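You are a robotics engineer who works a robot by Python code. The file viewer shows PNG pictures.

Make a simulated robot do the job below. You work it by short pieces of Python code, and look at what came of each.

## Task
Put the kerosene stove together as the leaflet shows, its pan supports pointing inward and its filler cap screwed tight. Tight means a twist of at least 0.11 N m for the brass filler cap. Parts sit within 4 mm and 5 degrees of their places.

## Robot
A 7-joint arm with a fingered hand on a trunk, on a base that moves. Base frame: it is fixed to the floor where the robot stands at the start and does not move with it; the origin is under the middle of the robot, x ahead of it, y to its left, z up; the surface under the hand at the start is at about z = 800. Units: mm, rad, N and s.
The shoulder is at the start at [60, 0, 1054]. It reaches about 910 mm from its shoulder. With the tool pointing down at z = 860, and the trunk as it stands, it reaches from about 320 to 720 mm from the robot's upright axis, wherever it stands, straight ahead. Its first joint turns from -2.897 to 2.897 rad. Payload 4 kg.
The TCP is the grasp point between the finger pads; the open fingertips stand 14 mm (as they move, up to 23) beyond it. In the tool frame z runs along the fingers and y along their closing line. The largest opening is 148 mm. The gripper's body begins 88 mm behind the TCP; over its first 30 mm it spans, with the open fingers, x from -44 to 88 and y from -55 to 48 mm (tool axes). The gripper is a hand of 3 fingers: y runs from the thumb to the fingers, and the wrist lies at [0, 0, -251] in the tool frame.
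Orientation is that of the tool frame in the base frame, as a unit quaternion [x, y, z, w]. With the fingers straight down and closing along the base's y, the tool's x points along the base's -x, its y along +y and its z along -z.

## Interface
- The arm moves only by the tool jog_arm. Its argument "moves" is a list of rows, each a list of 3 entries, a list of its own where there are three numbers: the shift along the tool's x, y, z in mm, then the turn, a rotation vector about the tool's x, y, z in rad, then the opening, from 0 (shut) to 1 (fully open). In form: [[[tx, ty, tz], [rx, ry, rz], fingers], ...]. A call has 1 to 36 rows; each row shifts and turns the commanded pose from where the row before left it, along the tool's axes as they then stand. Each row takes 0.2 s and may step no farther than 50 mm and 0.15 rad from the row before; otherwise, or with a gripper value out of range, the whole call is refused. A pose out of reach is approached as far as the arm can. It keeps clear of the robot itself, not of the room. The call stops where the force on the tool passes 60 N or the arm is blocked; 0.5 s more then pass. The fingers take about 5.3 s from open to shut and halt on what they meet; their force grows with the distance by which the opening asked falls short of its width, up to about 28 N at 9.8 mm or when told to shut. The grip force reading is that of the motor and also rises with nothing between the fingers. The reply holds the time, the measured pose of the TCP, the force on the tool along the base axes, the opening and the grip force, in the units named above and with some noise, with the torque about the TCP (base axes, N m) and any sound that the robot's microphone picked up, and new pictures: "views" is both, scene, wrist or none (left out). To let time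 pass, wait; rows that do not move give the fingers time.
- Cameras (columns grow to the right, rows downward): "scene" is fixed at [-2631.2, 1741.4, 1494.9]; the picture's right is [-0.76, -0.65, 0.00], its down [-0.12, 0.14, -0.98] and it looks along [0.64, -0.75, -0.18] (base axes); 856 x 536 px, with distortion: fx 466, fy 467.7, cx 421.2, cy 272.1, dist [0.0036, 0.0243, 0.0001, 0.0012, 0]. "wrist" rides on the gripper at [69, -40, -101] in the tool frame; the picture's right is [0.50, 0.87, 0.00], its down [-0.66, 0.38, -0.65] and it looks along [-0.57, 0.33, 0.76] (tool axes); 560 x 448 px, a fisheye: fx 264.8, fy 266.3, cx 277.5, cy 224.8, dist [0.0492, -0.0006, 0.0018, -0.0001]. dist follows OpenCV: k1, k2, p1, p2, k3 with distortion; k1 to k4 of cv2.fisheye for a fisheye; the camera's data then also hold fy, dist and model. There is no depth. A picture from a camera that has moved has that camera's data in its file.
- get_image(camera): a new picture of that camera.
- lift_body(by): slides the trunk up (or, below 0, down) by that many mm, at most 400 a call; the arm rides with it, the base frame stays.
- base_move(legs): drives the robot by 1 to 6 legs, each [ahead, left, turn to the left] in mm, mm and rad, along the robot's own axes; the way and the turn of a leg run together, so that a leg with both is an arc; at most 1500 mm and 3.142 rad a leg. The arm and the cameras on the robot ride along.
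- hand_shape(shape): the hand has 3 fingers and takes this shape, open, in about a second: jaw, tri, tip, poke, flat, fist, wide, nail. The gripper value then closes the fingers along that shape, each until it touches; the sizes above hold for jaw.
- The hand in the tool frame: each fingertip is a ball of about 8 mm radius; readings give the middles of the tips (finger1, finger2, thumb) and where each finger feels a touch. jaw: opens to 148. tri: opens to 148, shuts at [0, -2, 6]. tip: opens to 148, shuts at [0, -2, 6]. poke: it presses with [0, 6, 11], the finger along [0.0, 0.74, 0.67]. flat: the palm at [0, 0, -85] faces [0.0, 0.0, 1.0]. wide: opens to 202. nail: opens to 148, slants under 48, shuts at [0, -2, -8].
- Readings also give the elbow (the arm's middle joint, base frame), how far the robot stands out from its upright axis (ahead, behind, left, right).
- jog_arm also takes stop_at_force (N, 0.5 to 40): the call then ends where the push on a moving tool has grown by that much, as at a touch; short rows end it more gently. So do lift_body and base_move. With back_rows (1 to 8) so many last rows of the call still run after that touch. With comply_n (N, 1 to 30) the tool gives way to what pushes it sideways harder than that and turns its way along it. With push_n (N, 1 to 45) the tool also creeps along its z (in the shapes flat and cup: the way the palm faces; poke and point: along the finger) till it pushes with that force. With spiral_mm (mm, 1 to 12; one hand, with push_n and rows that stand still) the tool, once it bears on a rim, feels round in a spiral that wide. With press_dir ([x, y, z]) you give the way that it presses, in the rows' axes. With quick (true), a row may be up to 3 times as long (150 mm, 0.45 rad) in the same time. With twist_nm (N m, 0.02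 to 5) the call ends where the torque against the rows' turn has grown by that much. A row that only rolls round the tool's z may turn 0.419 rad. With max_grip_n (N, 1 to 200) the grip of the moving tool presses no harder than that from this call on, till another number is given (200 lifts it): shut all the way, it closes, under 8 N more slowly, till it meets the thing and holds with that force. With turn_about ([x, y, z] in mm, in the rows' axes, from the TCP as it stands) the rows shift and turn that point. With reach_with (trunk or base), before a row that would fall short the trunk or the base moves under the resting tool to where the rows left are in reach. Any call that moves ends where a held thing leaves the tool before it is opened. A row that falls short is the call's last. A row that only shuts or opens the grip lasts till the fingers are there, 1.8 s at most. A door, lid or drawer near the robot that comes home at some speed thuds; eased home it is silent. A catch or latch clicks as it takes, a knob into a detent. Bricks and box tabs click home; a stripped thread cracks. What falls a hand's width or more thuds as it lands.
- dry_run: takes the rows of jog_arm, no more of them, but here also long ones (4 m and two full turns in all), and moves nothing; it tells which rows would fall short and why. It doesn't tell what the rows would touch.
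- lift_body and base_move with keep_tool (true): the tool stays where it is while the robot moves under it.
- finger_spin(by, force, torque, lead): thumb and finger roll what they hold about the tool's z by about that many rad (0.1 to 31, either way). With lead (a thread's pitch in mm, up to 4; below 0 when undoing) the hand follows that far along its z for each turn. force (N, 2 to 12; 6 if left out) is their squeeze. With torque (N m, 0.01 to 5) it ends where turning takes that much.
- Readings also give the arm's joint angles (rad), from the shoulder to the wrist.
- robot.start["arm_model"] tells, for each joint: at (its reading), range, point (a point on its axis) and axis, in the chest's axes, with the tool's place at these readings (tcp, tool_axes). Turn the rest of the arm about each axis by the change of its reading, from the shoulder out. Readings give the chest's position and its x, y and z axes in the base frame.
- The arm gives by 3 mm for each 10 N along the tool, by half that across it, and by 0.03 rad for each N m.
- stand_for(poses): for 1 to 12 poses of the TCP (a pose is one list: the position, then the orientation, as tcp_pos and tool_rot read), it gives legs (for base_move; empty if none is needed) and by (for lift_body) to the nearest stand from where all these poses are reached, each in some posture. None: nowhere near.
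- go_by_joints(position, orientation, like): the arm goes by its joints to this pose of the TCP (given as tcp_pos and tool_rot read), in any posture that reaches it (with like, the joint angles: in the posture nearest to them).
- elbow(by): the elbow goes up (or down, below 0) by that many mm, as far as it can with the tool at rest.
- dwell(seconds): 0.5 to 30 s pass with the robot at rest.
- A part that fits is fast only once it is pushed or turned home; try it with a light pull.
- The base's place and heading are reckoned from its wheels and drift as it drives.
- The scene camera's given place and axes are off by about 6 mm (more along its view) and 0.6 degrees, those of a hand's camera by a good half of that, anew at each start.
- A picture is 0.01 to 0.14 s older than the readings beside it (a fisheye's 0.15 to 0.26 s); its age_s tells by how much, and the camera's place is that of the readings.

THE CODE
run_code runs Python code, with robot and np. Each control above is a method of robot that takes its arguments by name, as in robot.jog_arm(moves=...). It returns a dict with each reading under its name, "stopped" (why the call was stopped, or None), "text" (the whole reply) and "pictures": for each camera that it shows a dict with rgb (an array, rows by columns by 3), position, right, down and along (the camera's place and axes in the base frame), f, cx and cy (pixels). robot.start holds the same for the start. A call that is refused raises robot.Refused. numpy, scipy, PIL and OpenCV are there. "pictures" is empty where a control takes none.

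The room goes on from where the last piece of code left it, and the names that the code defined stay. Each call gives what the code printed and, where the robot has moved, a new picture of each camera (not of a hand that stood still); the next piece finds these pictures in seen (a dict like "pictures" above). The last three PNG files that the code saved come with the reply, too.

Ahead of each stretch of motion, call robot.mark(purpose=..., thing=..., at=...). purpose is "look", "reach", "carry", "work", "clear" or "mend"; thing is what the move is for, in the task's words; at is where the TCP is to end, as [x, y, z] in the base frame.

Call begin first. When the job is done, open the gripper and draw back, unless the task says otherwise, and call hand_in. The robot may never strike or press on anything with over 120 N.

Request:
begin()

```text
The code runs in /workdir/runs/start0.
t: 0.0
tcp_pos: [401.7, 184.6, 1140.6]
tool_rot: [0.0, 1.0, 0.0, 0.0]
force: [-0.1, 0.7, 0.4]
ft_torque: [0.03, -0.05, -0.01]
finger_gap: 147.7
grip_force: 0.1
shape: jaw
fingertips: [[70.5, 40.9, 5.3], [-70.9, 41.6, 6.6], [0.2, -81.7, 5.3]]
joint angles: [-0.276, 0.08, 0.236, 1.59, -0.019, 1.473, -1.059]
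elbow: [118.8, 24.0, 1384.2]
trunk travel left (down, up): [-489.0, 101.0]
robot x, y, heading: [2.6, 5.2, -0.002]
stands out: [485.0, 285.0, 342.0, 261.0]
chest position: [0.5, 0.2, 1054.4]
chest axes: [[1.0, 0.0, 0.0], [0.0, 1.0, -0.0001], [0.0, 0.0001, 1.0]]
at 0 s; pictures: scene, wrist
```

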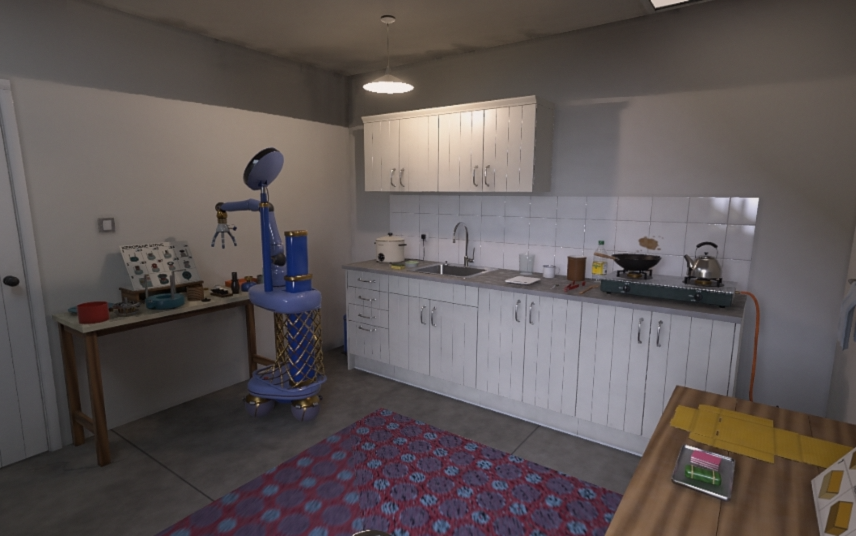

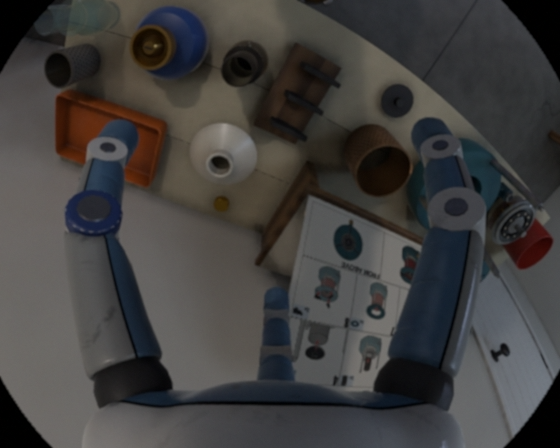

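```python
from PIL import Image
import cv2, json
s=robot.start
print({k:v for k,v in s.items() if k not in('pictures','text')})
P=s['pictures']
for k in P: print(k,{a:b for a,b in P[k].items() if a!='rgb'})
im=Image.fromarray(P['scene']['rgb']).crop((40,190,300,350)).resize((1560,960),Image.LANCZOS); im.save('a.png')
im=Image.fromarray(P['wrist']['rgb']).resize((1680,1344),Image.LANCZOS); im.save('b.png')
```

```text
{'stopped': None, 't': 0.0, 'tcp_pos': [401.7, 184.6, 1140.6], 'tool_rot': [0.0, 1.0, 0.0, 0.0], 'force': [-0.1, 0.7, 0.4], 'ft_torque': [0.03, -0.05, -0.01], 'finger_gap': 147.7, 'grip_force': 0.1, 'shape': 'jaw', 'fingertips': [[70.5, 40.9, 5.3], [-70.9, 41.6, 6.6], [0.2, -81.7, 5.3]], 'joint angles': [-0.276, 0.08, 0.236, 1.59, -0.019, 1.473, -1.059], 'elbow': [118.8, 24.0, 1384.2], 'trunk travel left (down, up)': [-489.0, 101.0], 'robot x, y, heading': [2.6, 5.2, -0.002], 'stands out': [485.0, 285.0, 342.0, 261.0], 'chest position': [0.5, 0.2, 1054.4], 'chest axes': [[1.0, 0.0, 0.0], [0.0, 1.0, -0.0001], [0.0, 0.0001, 1.0]], 'arm_model': {'at': [-0.27541, 0.08063, 0.23544, 1.58947, -0.01885, 1.47358, -1.05854], 'range': [[-2.86234, 2.86234], [-1.46608, 2.05949], [-2.56563, 2.56563], [0.03491, 2.56563], [-2.86234, 2.86234], [-2.00713, 2.00713], [-3.00197, 3.00197]], 'point': [[60.0, -0.1, -161.7], [60.0, -0.1, 0.2], [67.8, 2.1, 100.9], [117.8, 25.1, 332.8], [211.0, 76.7, 359.2], [401.8, 183.9, 337.8], [401.8, 183.9, 267.8]], 'axis': [[0.0, 0.0001, -1.0], [-0.272, 0.9623, 0.0001], [0.0775, 0.0218, 0.9968], [-0.4883, 0.8725, 0.0189], [0.8676, 0.4877, -0.0969], [-0.49, 0.8717, 0.0001], [0.0, 0.0002, -1.0]], 'slides': [False, False, False, False, False, False, False], 'tcp': [401.8, 183.9, 87.2], 'tool_axes': [[-1.0, 0.0001, 0.0], [0.0001, 1.0, 0.0002], [0.0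, 0.0002, -1.0]]}}
scene {'position': array([-2631.2,  1741.4,  1494.9]), 'right': array([-0.7607, -0.6491,  0.    ]), 'down': array([-0.1171,  0.1372, -0.9836]), 'along': array([ 0.6384, -0.7482, -0.1804]), 'f': 466.0, 'cx': 421.2, 'cy': 272.1, 'fy': 467.7, 'dist': array([0.0036, 0.0243, 0.0001, 0.0012, 0.    ]), 'model': 'radial', 'age_s': 0.113}
wrist {'position': array([ 333.7,  143.5, 1240.5]), 'right': array([-4.997e-01,  8.662e-01, -4.000e-04]), 'down': array([0.6549, 0.3781, 0.6543]), 'along': array([ 0.567 ,  0.3267, -0.7562]), 'f': 264.8, 'cx': 277.5, 'cy': 224.8, 'fy': 266.3, 'dist': array([ 0.0492, -0.0006,  0.0018, -0.0001]), 'model': 'fisheye', 'age_s': 0.193}
at 0 s; pictures: a.png, b.png
```

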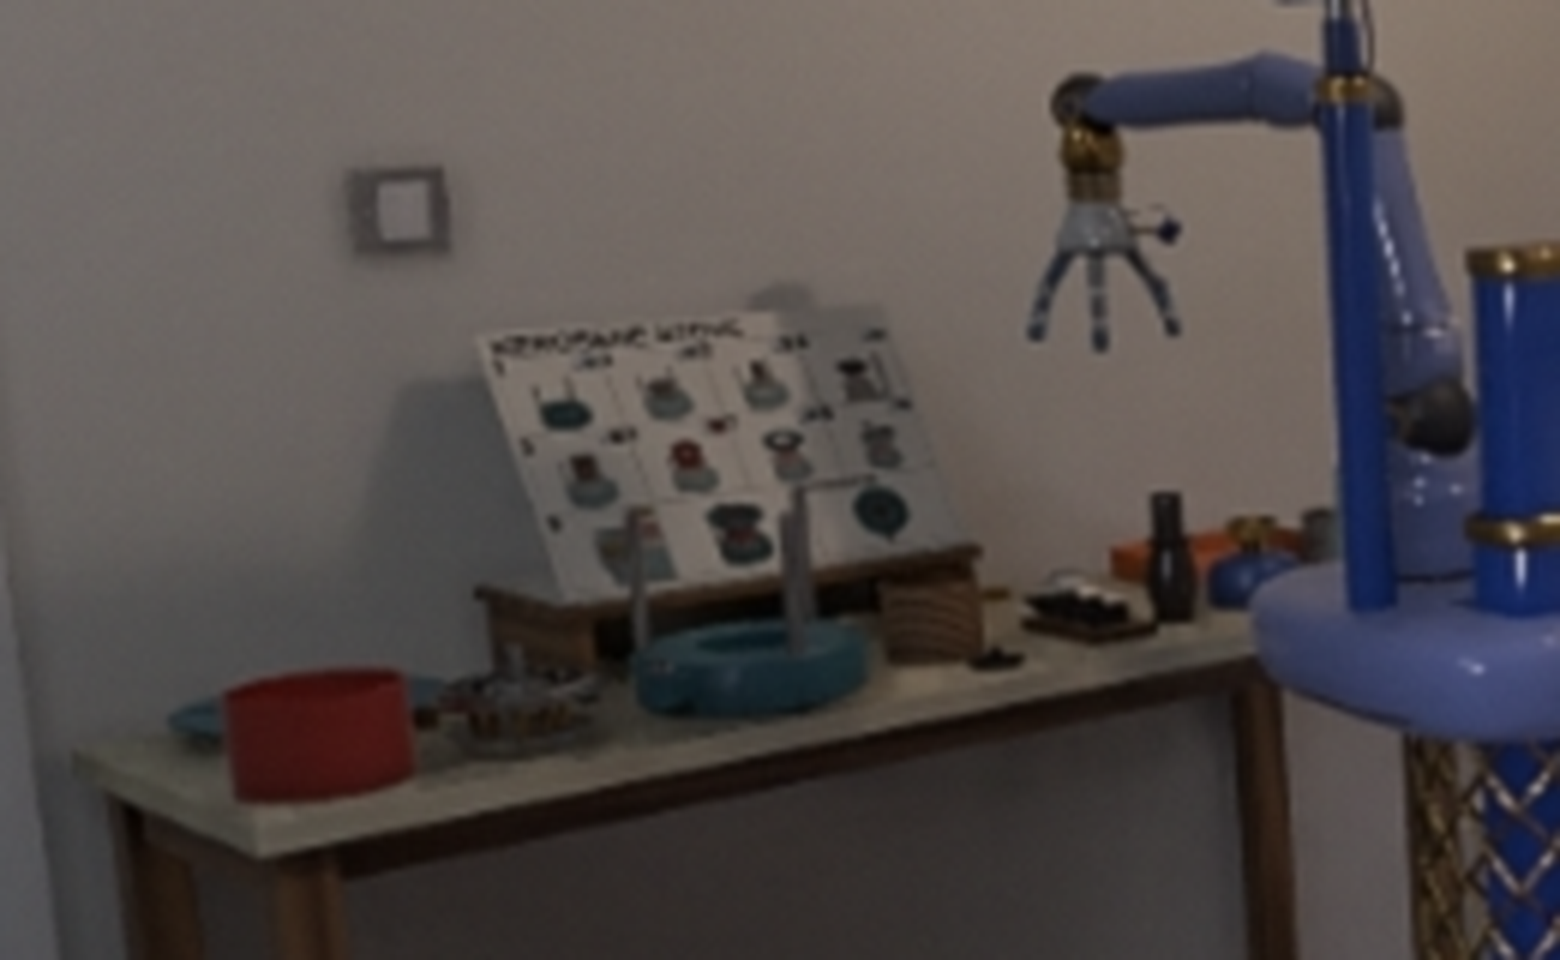

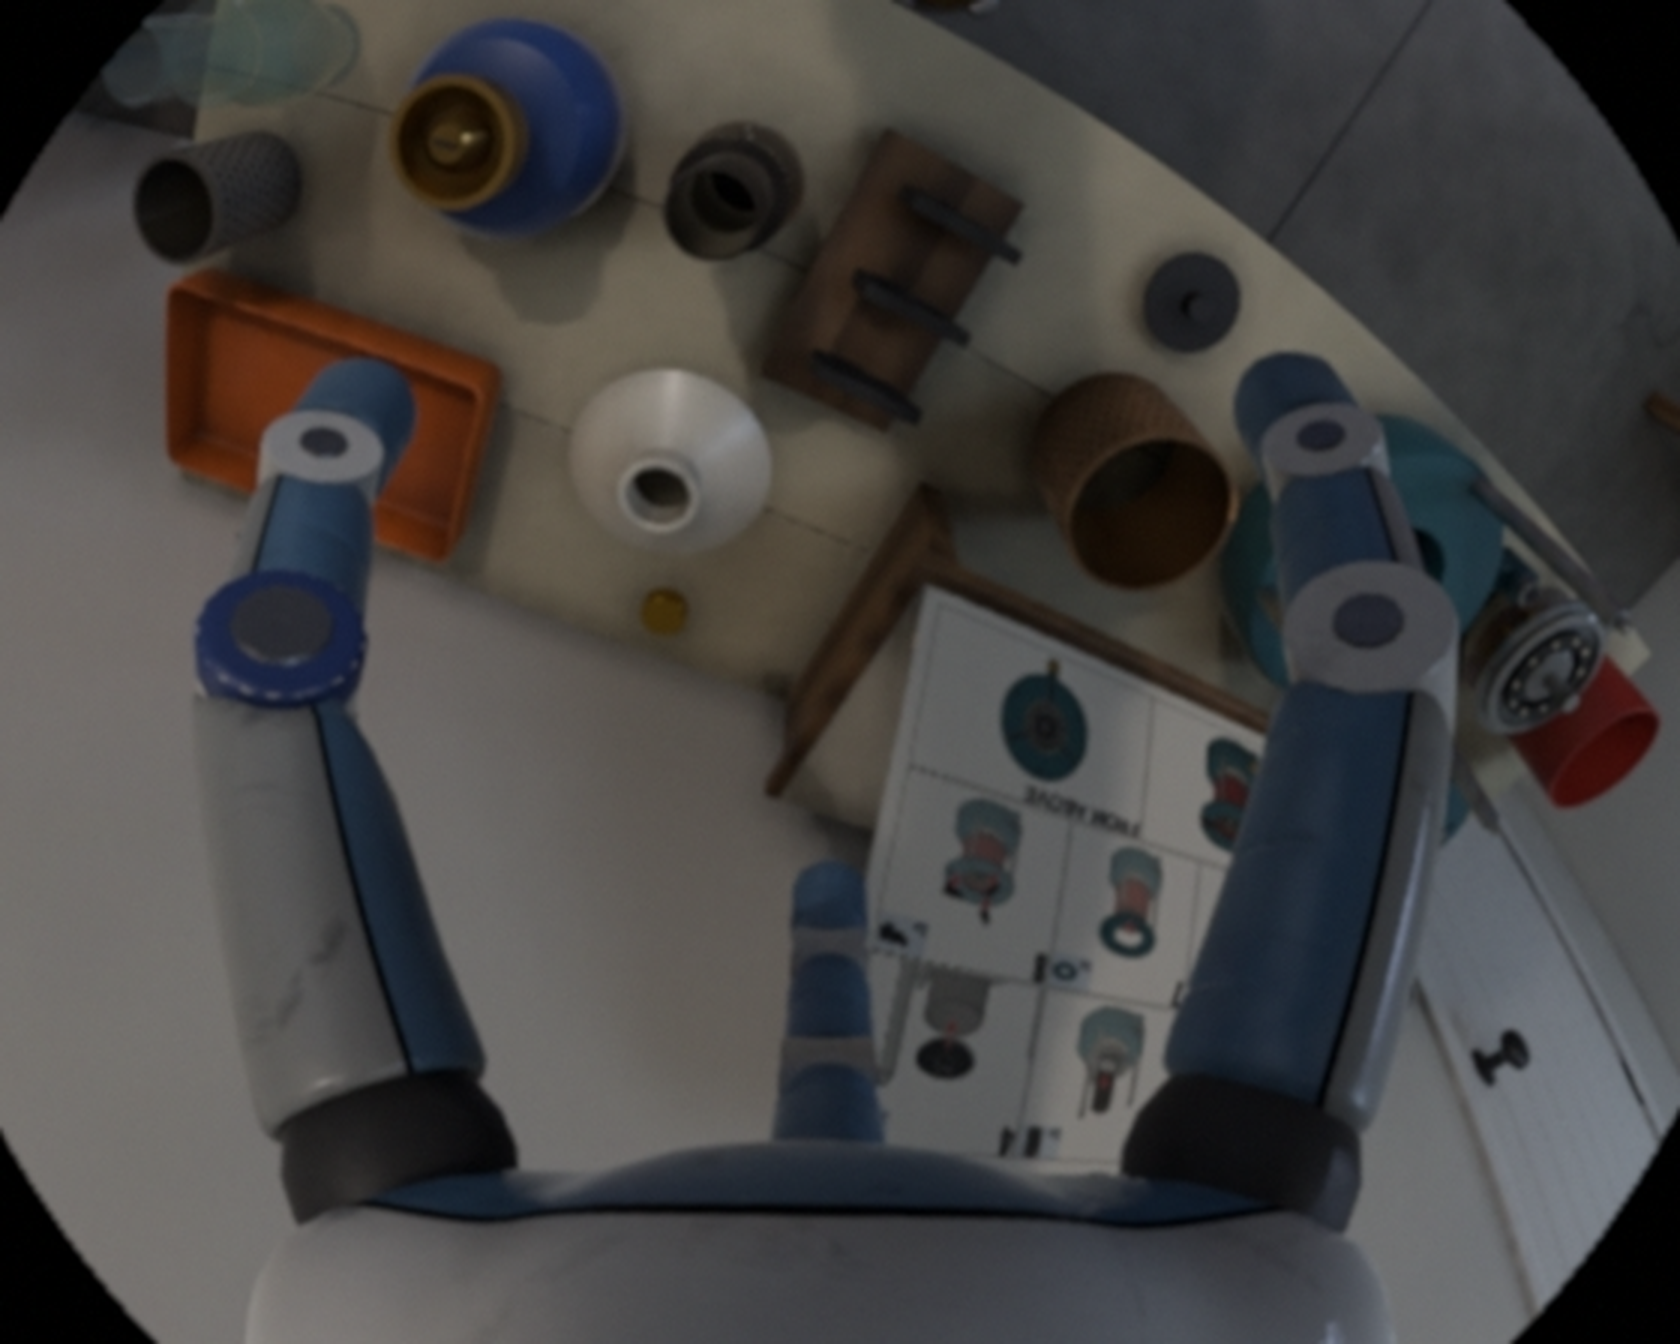

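```python
from scipy.spatial.transform import Rotation as Rot
from scipy.optimize import least_squares
import time
def camR(c): return np.array([c['right'],c['down'],c['along']],float)
def proj(c,X):
    X=np.asarray(X,float); p=(X-c['position'])@camR(c).T
    d=c['dist']
    if c['model']=='fisheye':
        r=np.hypot(p[...,0],p[...,1]); th=np.arctan2(r,p[...,2])
        td=th*(1+d[0]*th**2+d[1]*th**4+d[2]*th**6+d[3]*th**8)
        k=td/np.maximum(r,1e-9)
        return np.stack([c['cx']+c['f']*p[...,0]*k,c['cy']+c['fy']*p[...,1]*k],-1)
    x=p[...,0]/p[...,2];y=p[...,1]/p[...,2];r2=x*x+y*y
    k=1+d[0]*r2+d[1]*r2**2+d[4]*r2**3
    xd=x*k+2*d[2]*x*y+d[3]*(r2+2*x*x); yd=y*k+d[2]*(r2+2*y*y)+2*d[3]*x*y
    return np.stack([c['cx']+c['f']*xd,c['cy']+c['fy']*yd],-1)
def ray(c,uv):
    uv=np.asarray(uv,float); x=(uv[...,0]-c['cx'])/c['f']; y=(uv[...,1]-c['cy'])/c['fy']; d=c['dist']
    if c['model']=='fisheye':
        td=np.hypot(x,y); th=td.copy()
        for _ in range(20): th=td/(1+d[0]*th**2+d[1]*th**4+d[2]*th**6+d[3]*th**8)
        k=np.sin(th)/np.maximum(td,1e-9)
        v=np.stack([x*k,y*k,np.cos(th)],-1)
    else:
        K=np.array([[c['f'],0,c['cx']],[0,c['fy'],c['cy']],[0,0,1]])
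        q=cv2.undistortPoints(uv.reshape(-1,1,2),K,np.array(d)).reshape(uv.shape)
        v=np.concatenate([q,np.ones(q.shape[:-1]+(1,))],-1); v/=np.linalg.norm(v,axis=-1,keepdims=True)
    return v@camR(c)
def onz(c,uv,z):
    v=ray(c,uv); t=(z-c['position'][2])/v[...,2]
    return c['position']+v*t[...,None]
def tri(obs):
    A=np.zeros((3,3));b=np.zeros(3)
    for c,uv in obs:
        v=ray(c,uv);M=np.eye(3)-np.outer(v,v);A+=M;b+=M@c['position']
    X=np.linalg.solve(A,b)
    return X,[np.round(proj(c,X)-uv,1) for c,uv in obs]
def snap(cam='wrist',n=8):
    L=[]
    for i in range(n):
        r=robot.get_image(camera=cam); L.append(r['pictures'][cam])
    c=dict(L[-1]); c['rgb']=np.mean([l['rgb'].astype(np.float32) for l in L],0)
    for k in('position','right','down','along'): c[k]=np.mean([l[k] for l in L],0)
    return c
def gam(a,g=0.7,gain=1.0): return (255*np.clip(gain*np.asarray(a,np.float32)/255,0,1)**g).astype(np.uint8)
def samp(c,X):
    uv=proj(c,X).astype(np.float32)
    return cv2.remap(np.asarray(c['rgb'],np.float32),uv[...,0],uv[...,1],cv2.INTER_CUBIC)
def vview(c,target,fov=40,size=(1200,900),up=(0,0,1)):
    a=np.asarray(target,float)-c['position'];a/=np.linalg.norm(a)
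    r=np.cross(a,up);r/=np.linalg.norm(r);d=np.cross(a,r)
    f=size[0]/2/np.tan(np.radians(fov/2))
    u,v=np.meshgrid(np.arange(size[0])-size[0]/2,np.arange(size[1])-size[1]/2)
    X=c['position']+a*f+u[...,None]*r+v[...,None]*d
    return dict(rgb=samp(c,X),position=c['position'],right=r,down=d,along=a,f=f,fy=f,cx=size[0]/2,cy=size[1]/2,dist=np.zeros(5),model='radial')
def save(c,name,g=0.7,gain=1.2):
    a=c['rgb'] if isinstance(c,dict) else c
    Image.fromarray(gam(a,g,gain)).save(name)
def ortho(c,z,x0,x1,y0,y1,s=2,step=50,name=None,g=0.7,gain=1.2):
    # x up, y left
    ys=np.arange(y1,y0,-1/s);xs=np.arange(x1,x0,-1/s)
    Y,X=np.meshgrid(ys,xs); a=gam(samp(c,np.stack([X,Y,np.full_like(X,z)],-1)),g,gain).copy()
    if step:
        for x in np.arange(np.ceil(x0/step)*step,x1,step):
            cv2.putText(a,str(int(x)),(2,int((x1-x)*s)+4),0,0.45,(255,255,0),1)
            for y in np.arange(np.ceil(y0/step)*step,y1,step):
                cv2.drawMarker(a,(int((y1-y)*s),int((x1-x)*s)),(0,255,0),0,7,1)
        for y in np.arange(np.ceil(y0/step)*step,y1,step):
            cv2.putText(a,str(int(y)),(int((y1-y)*s)-12,12),0,0.45,(255,255,0),1)
    if name: Image.fromarray(a).save(name)
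    return a
W0=snap('wrist',8); S0=snap('scene',16)
ortho(W0,800,150,800,-250,950,s=1.4,name='a.png')
save(vview(S0,[450,400,880],fov=20,size=(1600,800)),'b.png')
save(vview(W0,[620,350,950],fov=70,size=(1400,1100)),'c.png')
print(robot.get_image(camera='wrist')['text'])
```

```text
taken
at 0 s; pictures: a.png, b.png, c.png
```

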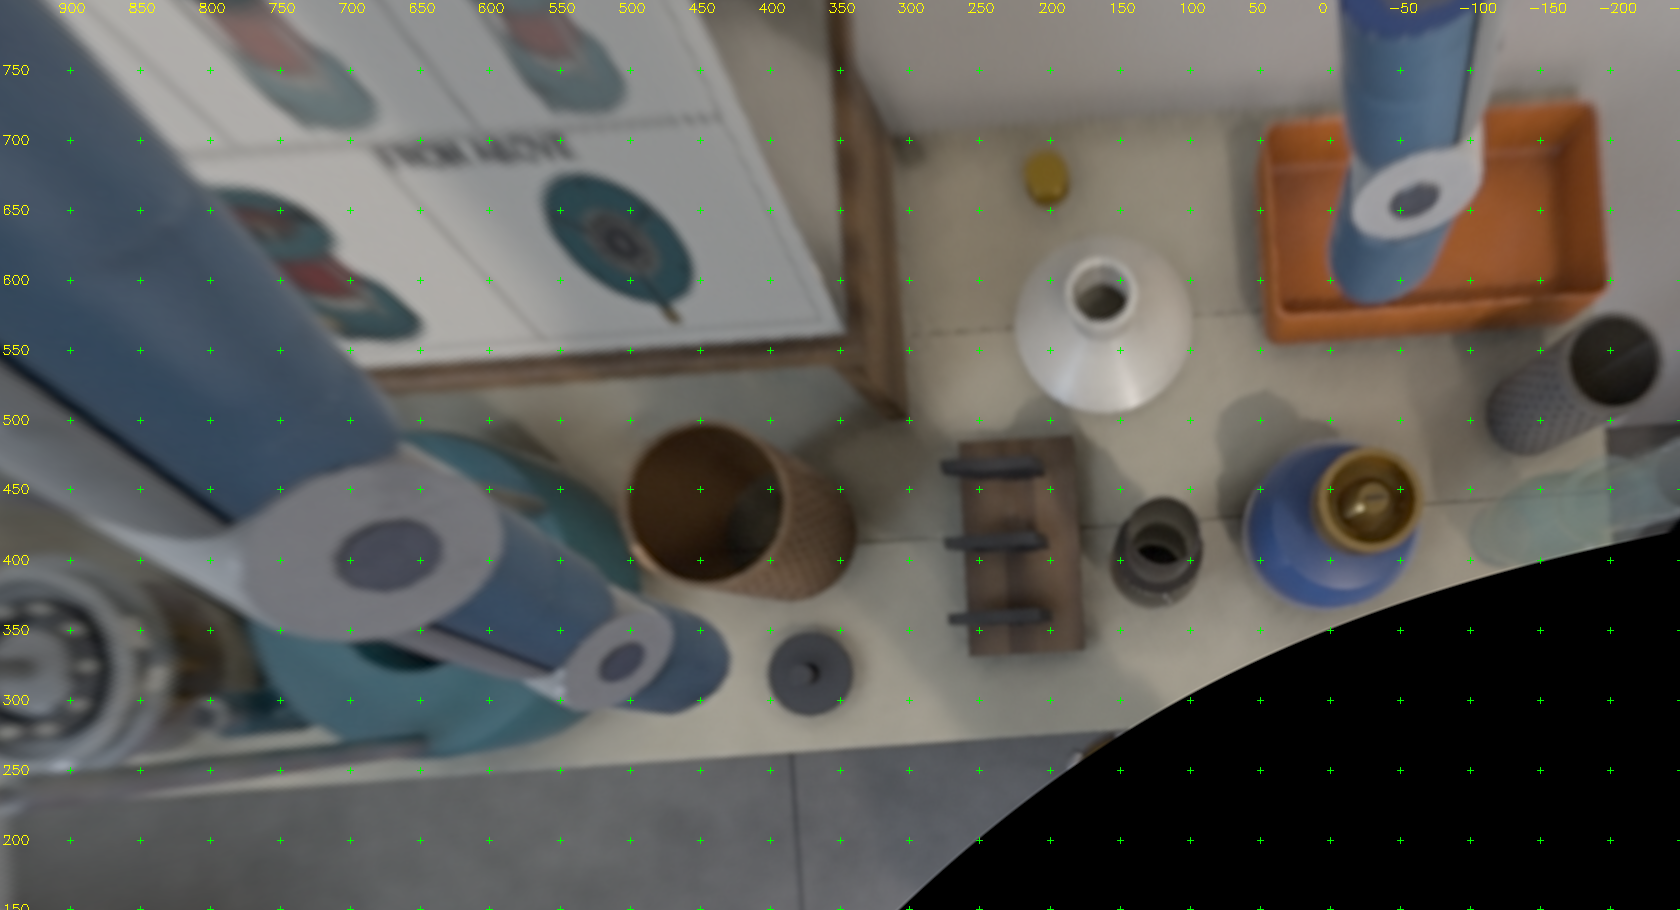

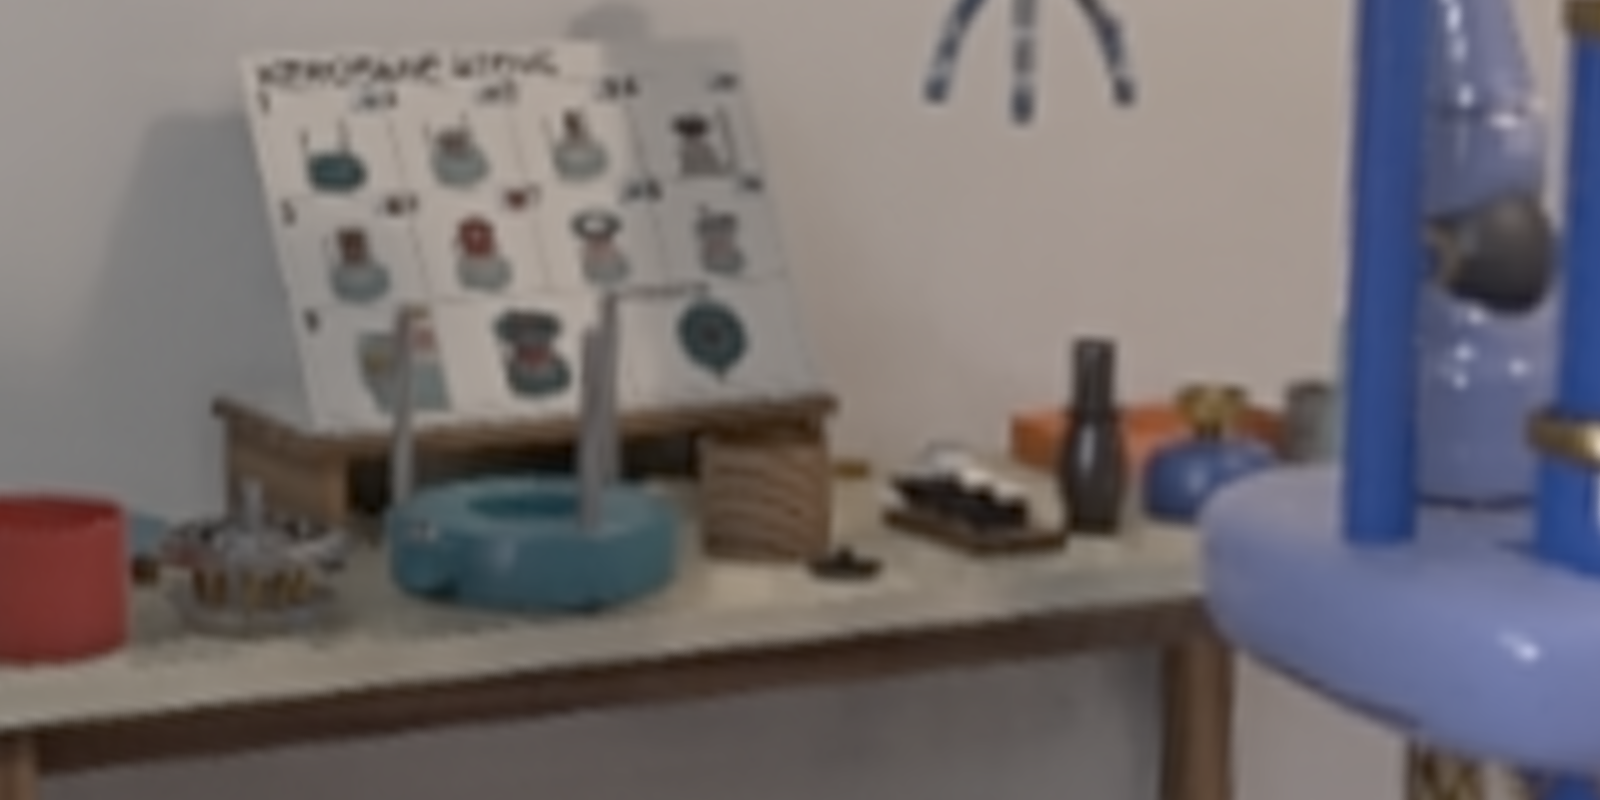

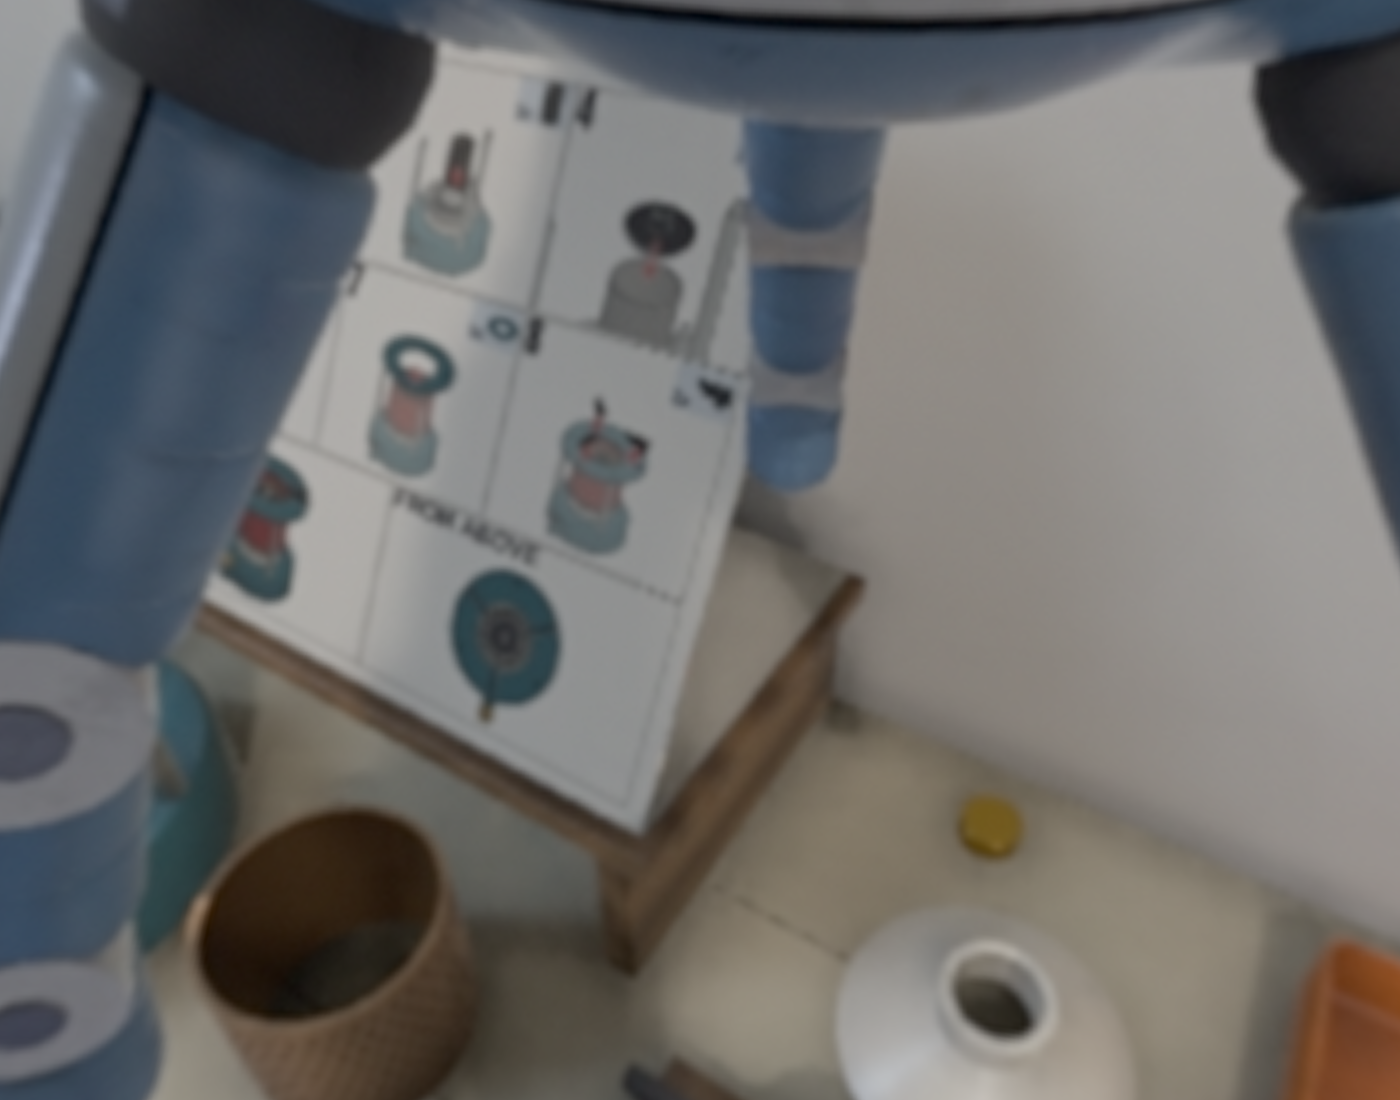

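```python
V=vview(S0,[200,350,600],fov=36,size=(1500,1400))
a=gam(V['rgb'],0.7,1.2).copy()
for z in (0,800):
    t=np.linspace(0,2*np.pi,60)
    for R_ in (200,260):
        uv=proj(V,np.stack([R_*np.cos(t),R_*np.sin(t),0*t+z],-1))
        for p in uv: cv2.circle(a,tuple(int(x) for x in p),1,(0,255,0) if R_==200 else (255,0,0),-1)
Image.fromarray(a).save('a.png')
ortho(S0,800,0,900,-300,1400,s=1,step=100,name='b.png')
save(vview(W0,[380,800,850],fov=50,size=(1400,1000)),'c.png')
```

```text
at 0 s; pictures: a.png, b.png, c.png
```

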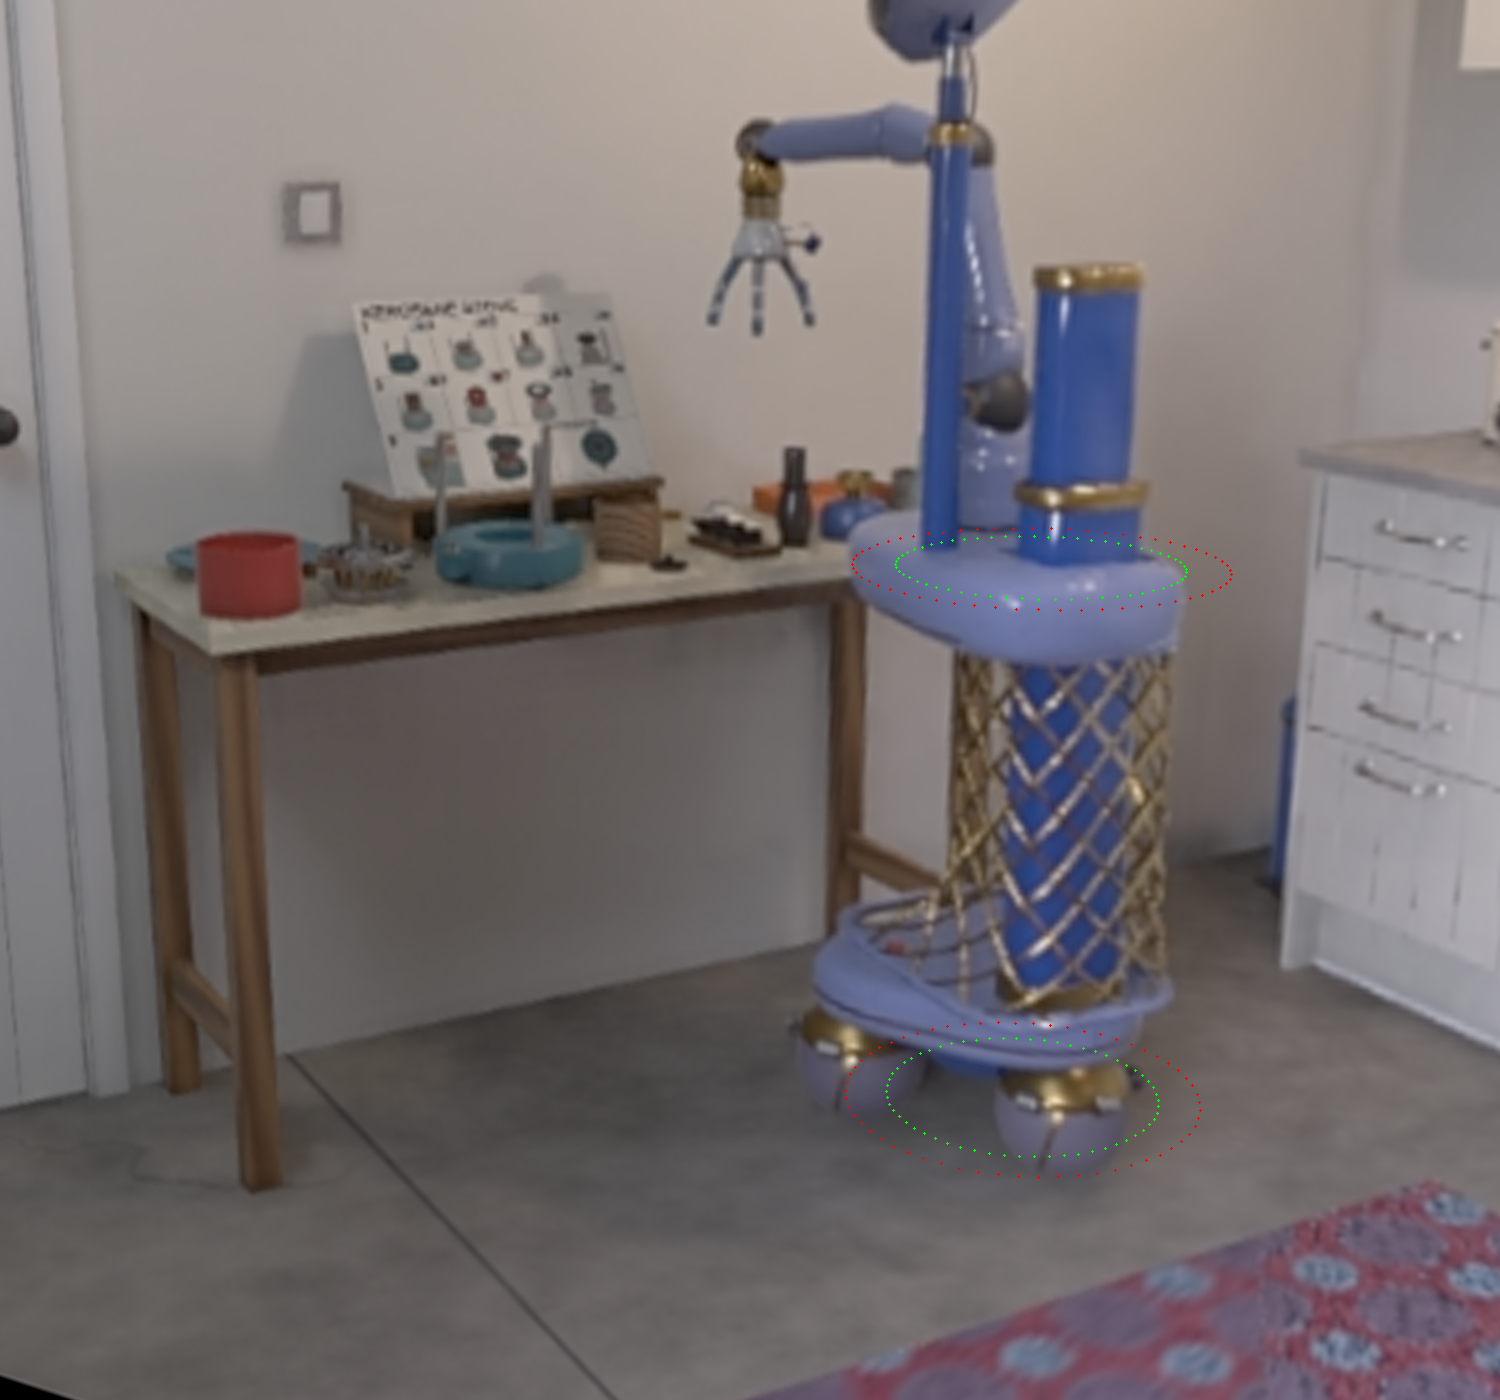

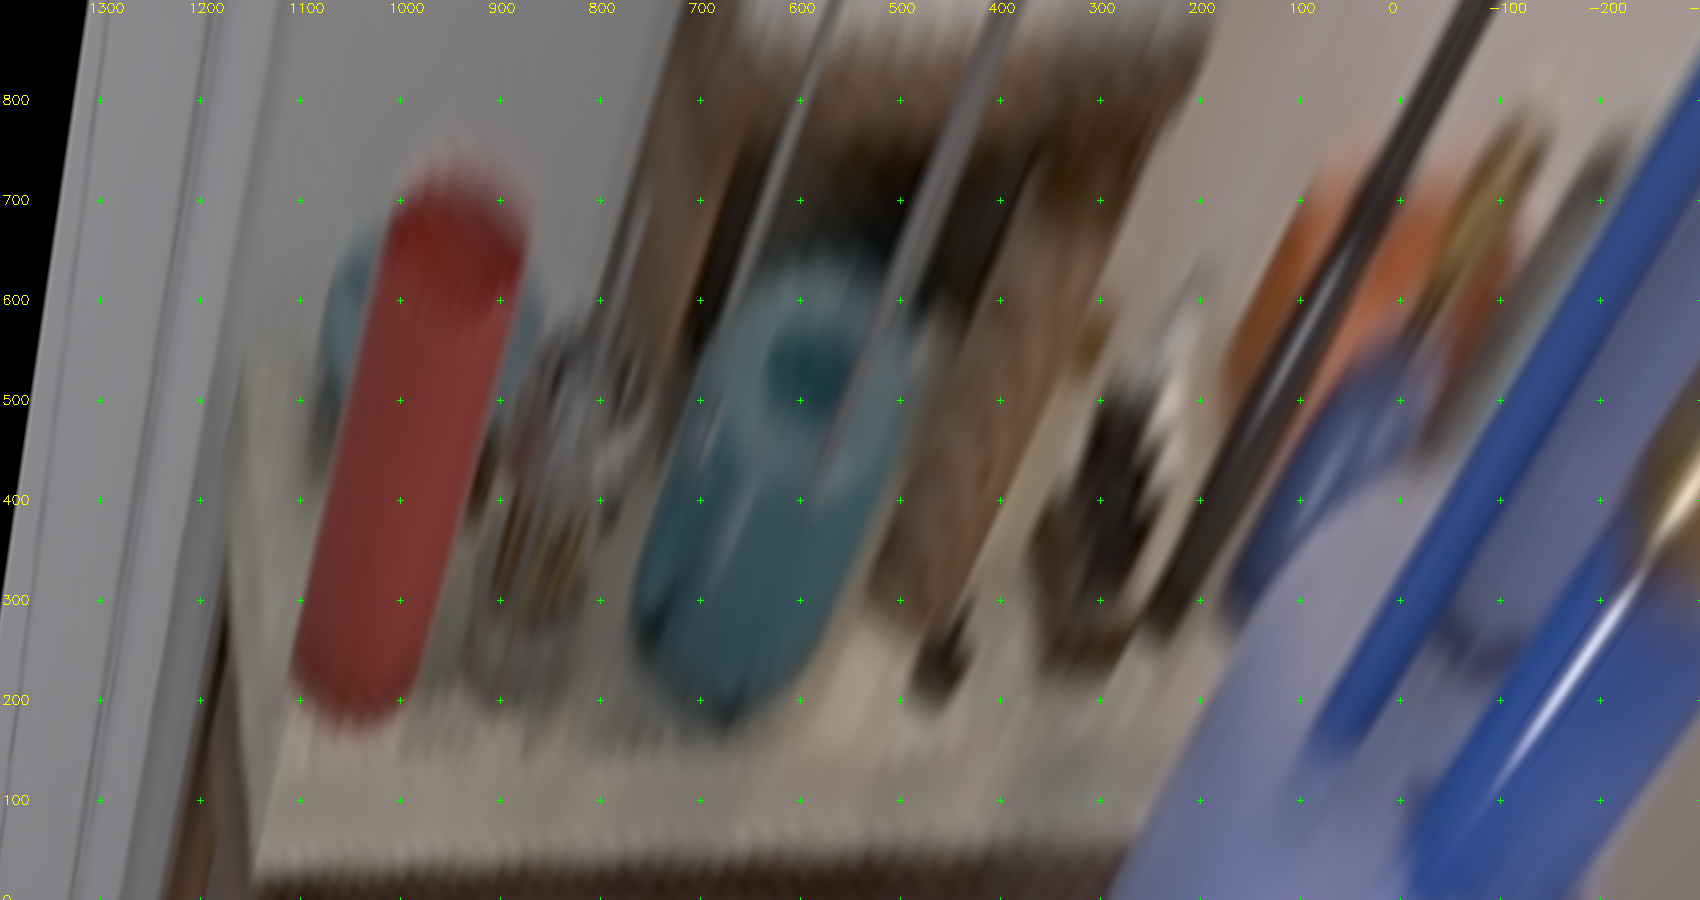

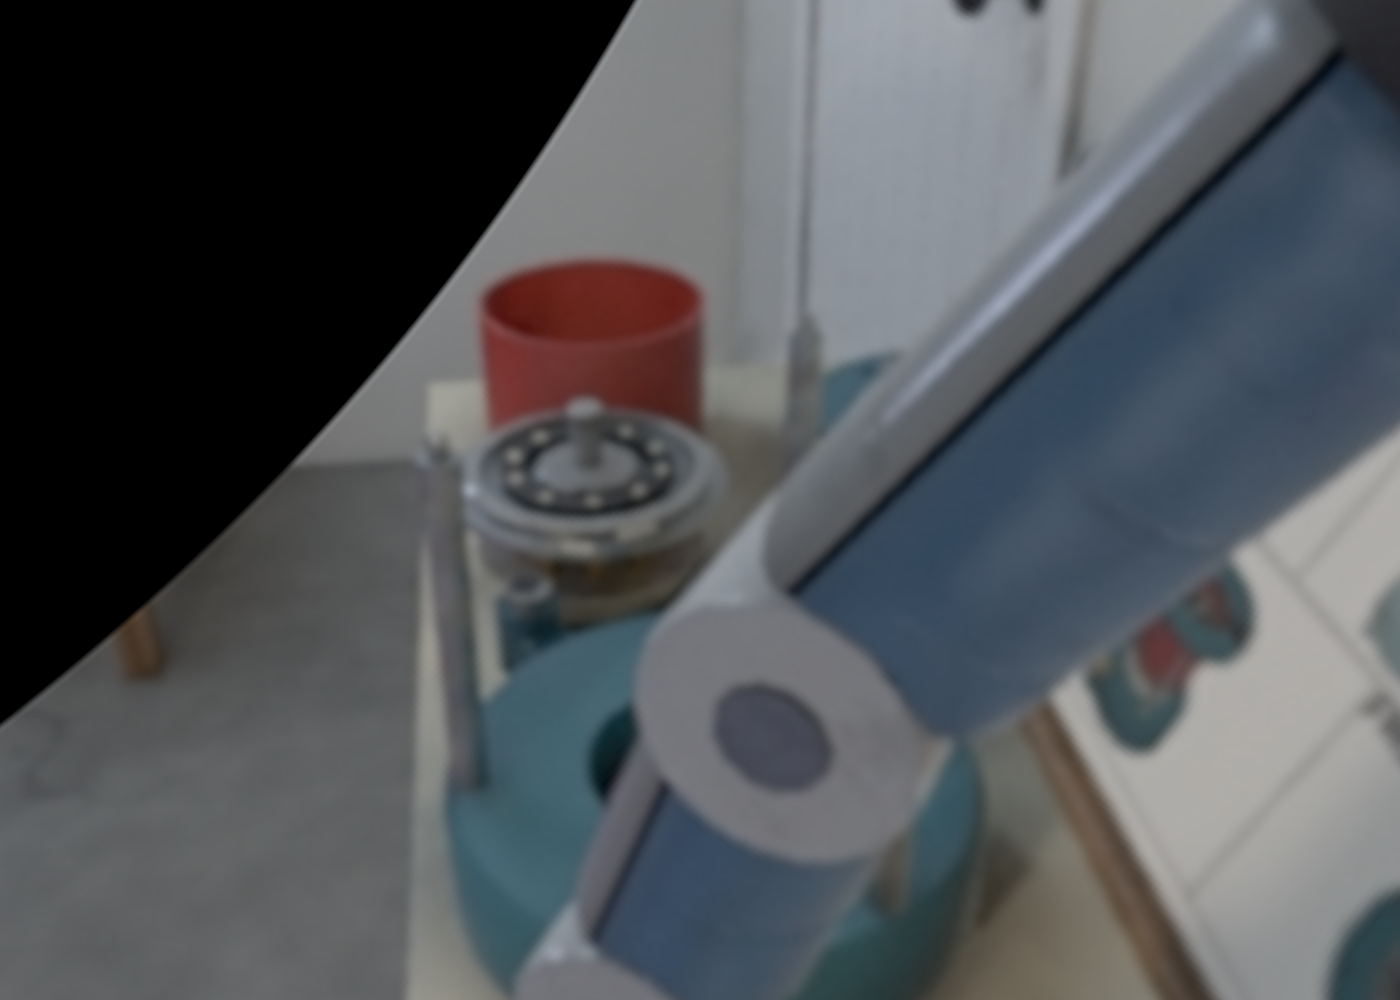

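```python
V2=vview(S0,[450,400,880],fov=20,size=(1600,800))
Vc=vview(W0,[380,800,850],fov=50,size=(1400,1000))
print('spreader',tri([(W0,np.array([1191,303])/3),(V2,np.array([845,567]))]))
print('cap',tri([(W0,np.array([664,611])/3),(V2,np.array([848,468]))]))
print('table corner FL',tri([(Vc,np.array([428,383])),(V,np.array([215,640]))]))
print('drum top',tri([(Vc,np.array([593,302])),(V,np.array([249,540]))]))
print('post top',tri([(Vc,np.array([587,405])),(V2,np.array([250,485]))]))
print('leg top',tri([(Vc,np.array([435,445])),(V2,np.array([592,325]))]))
print('leg top2',tri([(Vc,np.array([803,315])),(V2,np.array([410,305]))]))
print('leaflet BR',tri([(W0,np.array([925,585])/3),(V2,np.array([822,392]))]))
print('inner top',tri([(W0,np.array([175,208])/3),(V2,np.array([1312,385]))]))
print('foot',tri([(Vc,np.array([145,675])),(V,np.array([262,1186]))]))
```

```text
spreader (array([325.20400057, 402.86269445, 770.33844879]), [array([3.5, 7.6]), array([19.4,  8.7])])
cap (array([718.87344234, 223.28603645, 756.91354059]), [array([3.4, 6.5]), array([18.2,  9.4])])
table corner FL (array([ 209.43482464, 1101.09901135,  772.18034973]), [array([-0.8,  2.6]), array([-0.9, -1.3])])
drum top (array([ 328.58212964, 1019.47542603,  868.22409116]), [array([ 0.6, -2.2]), array([0.5, 1. ])])
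post top (array([324.28235361, 866.38565182, 874.26128857]), [array([ 0.9, -3. ]), array([1.3, 2.1])])
leg top (array([271.37982965, 633.89231554, 978.36796253]), [array([ 1.5, -4.8]), array([1.5, 2.2])])
leg top2 (array([416.83038353, 720.33007235, 981.63815854]), [array([-2.4,  9.3]), array([-2.5, -5. ])])
leaflet BR (array([541.22536701, 331.48642093, 859.53352081]), [array([2.5, 5.9]), array([11.9,  8.2])])
inner top (array([ 518.51588147, -116.07849196,  858.23090949]), [array([17.5, 10.1]), array([ 37. , -18.2])])
foot (array([-166.71043768, 1254.60059508,  296.58015828]), [array([-62. , 107.3]), array([-75.8, -60.5])])
at 0 s; pictures: none, as the robot has not moved
```

```python
robot.mark(purpose='reach',thing='wick holder of the kerosene stove',at=[302,645,1140])
r=robot.base_move(legs=[[-100,460,0]])
print(r['text'])
W1=snap('wrist',8)
ortho(W1,800,150,800,100,1250,s=1.4,name='a.png')
save(vview(W1,[600,540,1010],fov=70,size=(1500,1100)),'b.png')
```

```text
t: 3.9
tcp_pos: [299.7, 645.0, 1140.9]
tool_rot: [0.002, 1.0, -0.001, 0.0]
force: [0.0, 0.1, -0.5]
ft_torque: [0.01, 0.03, -0.01]
finger_gap: 147.7
grip_force: 0.0
shape: jaw
fingertips: [[70.5, 40.9, 5.3], [-70.9, 41.6, 6.6], [0.2, -81.7, 5.3]]
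joint angles: [-0.276, 0.08, 0.236, 1.59, -0.019, 1.473, -1.058]
elbow: [15.0, 489.0, 1384.4]
trunk travel left (down, up): [-489.0, 101.0]
robot x, y, heading: [-104.1, 460.9, 0.0]
stands out: [485.0, 315.0, 341.0, 296.0]
chest position: [-103.9, 462.9, 1052.2]
chest axes: [[1.0, -0.0034, -0.0001], [0.0034, 1.0, 0.0003], [0.0001, -0.0003, 1.0]]
at 4 s; pictures: scene, wrist, a.png, b.png
```

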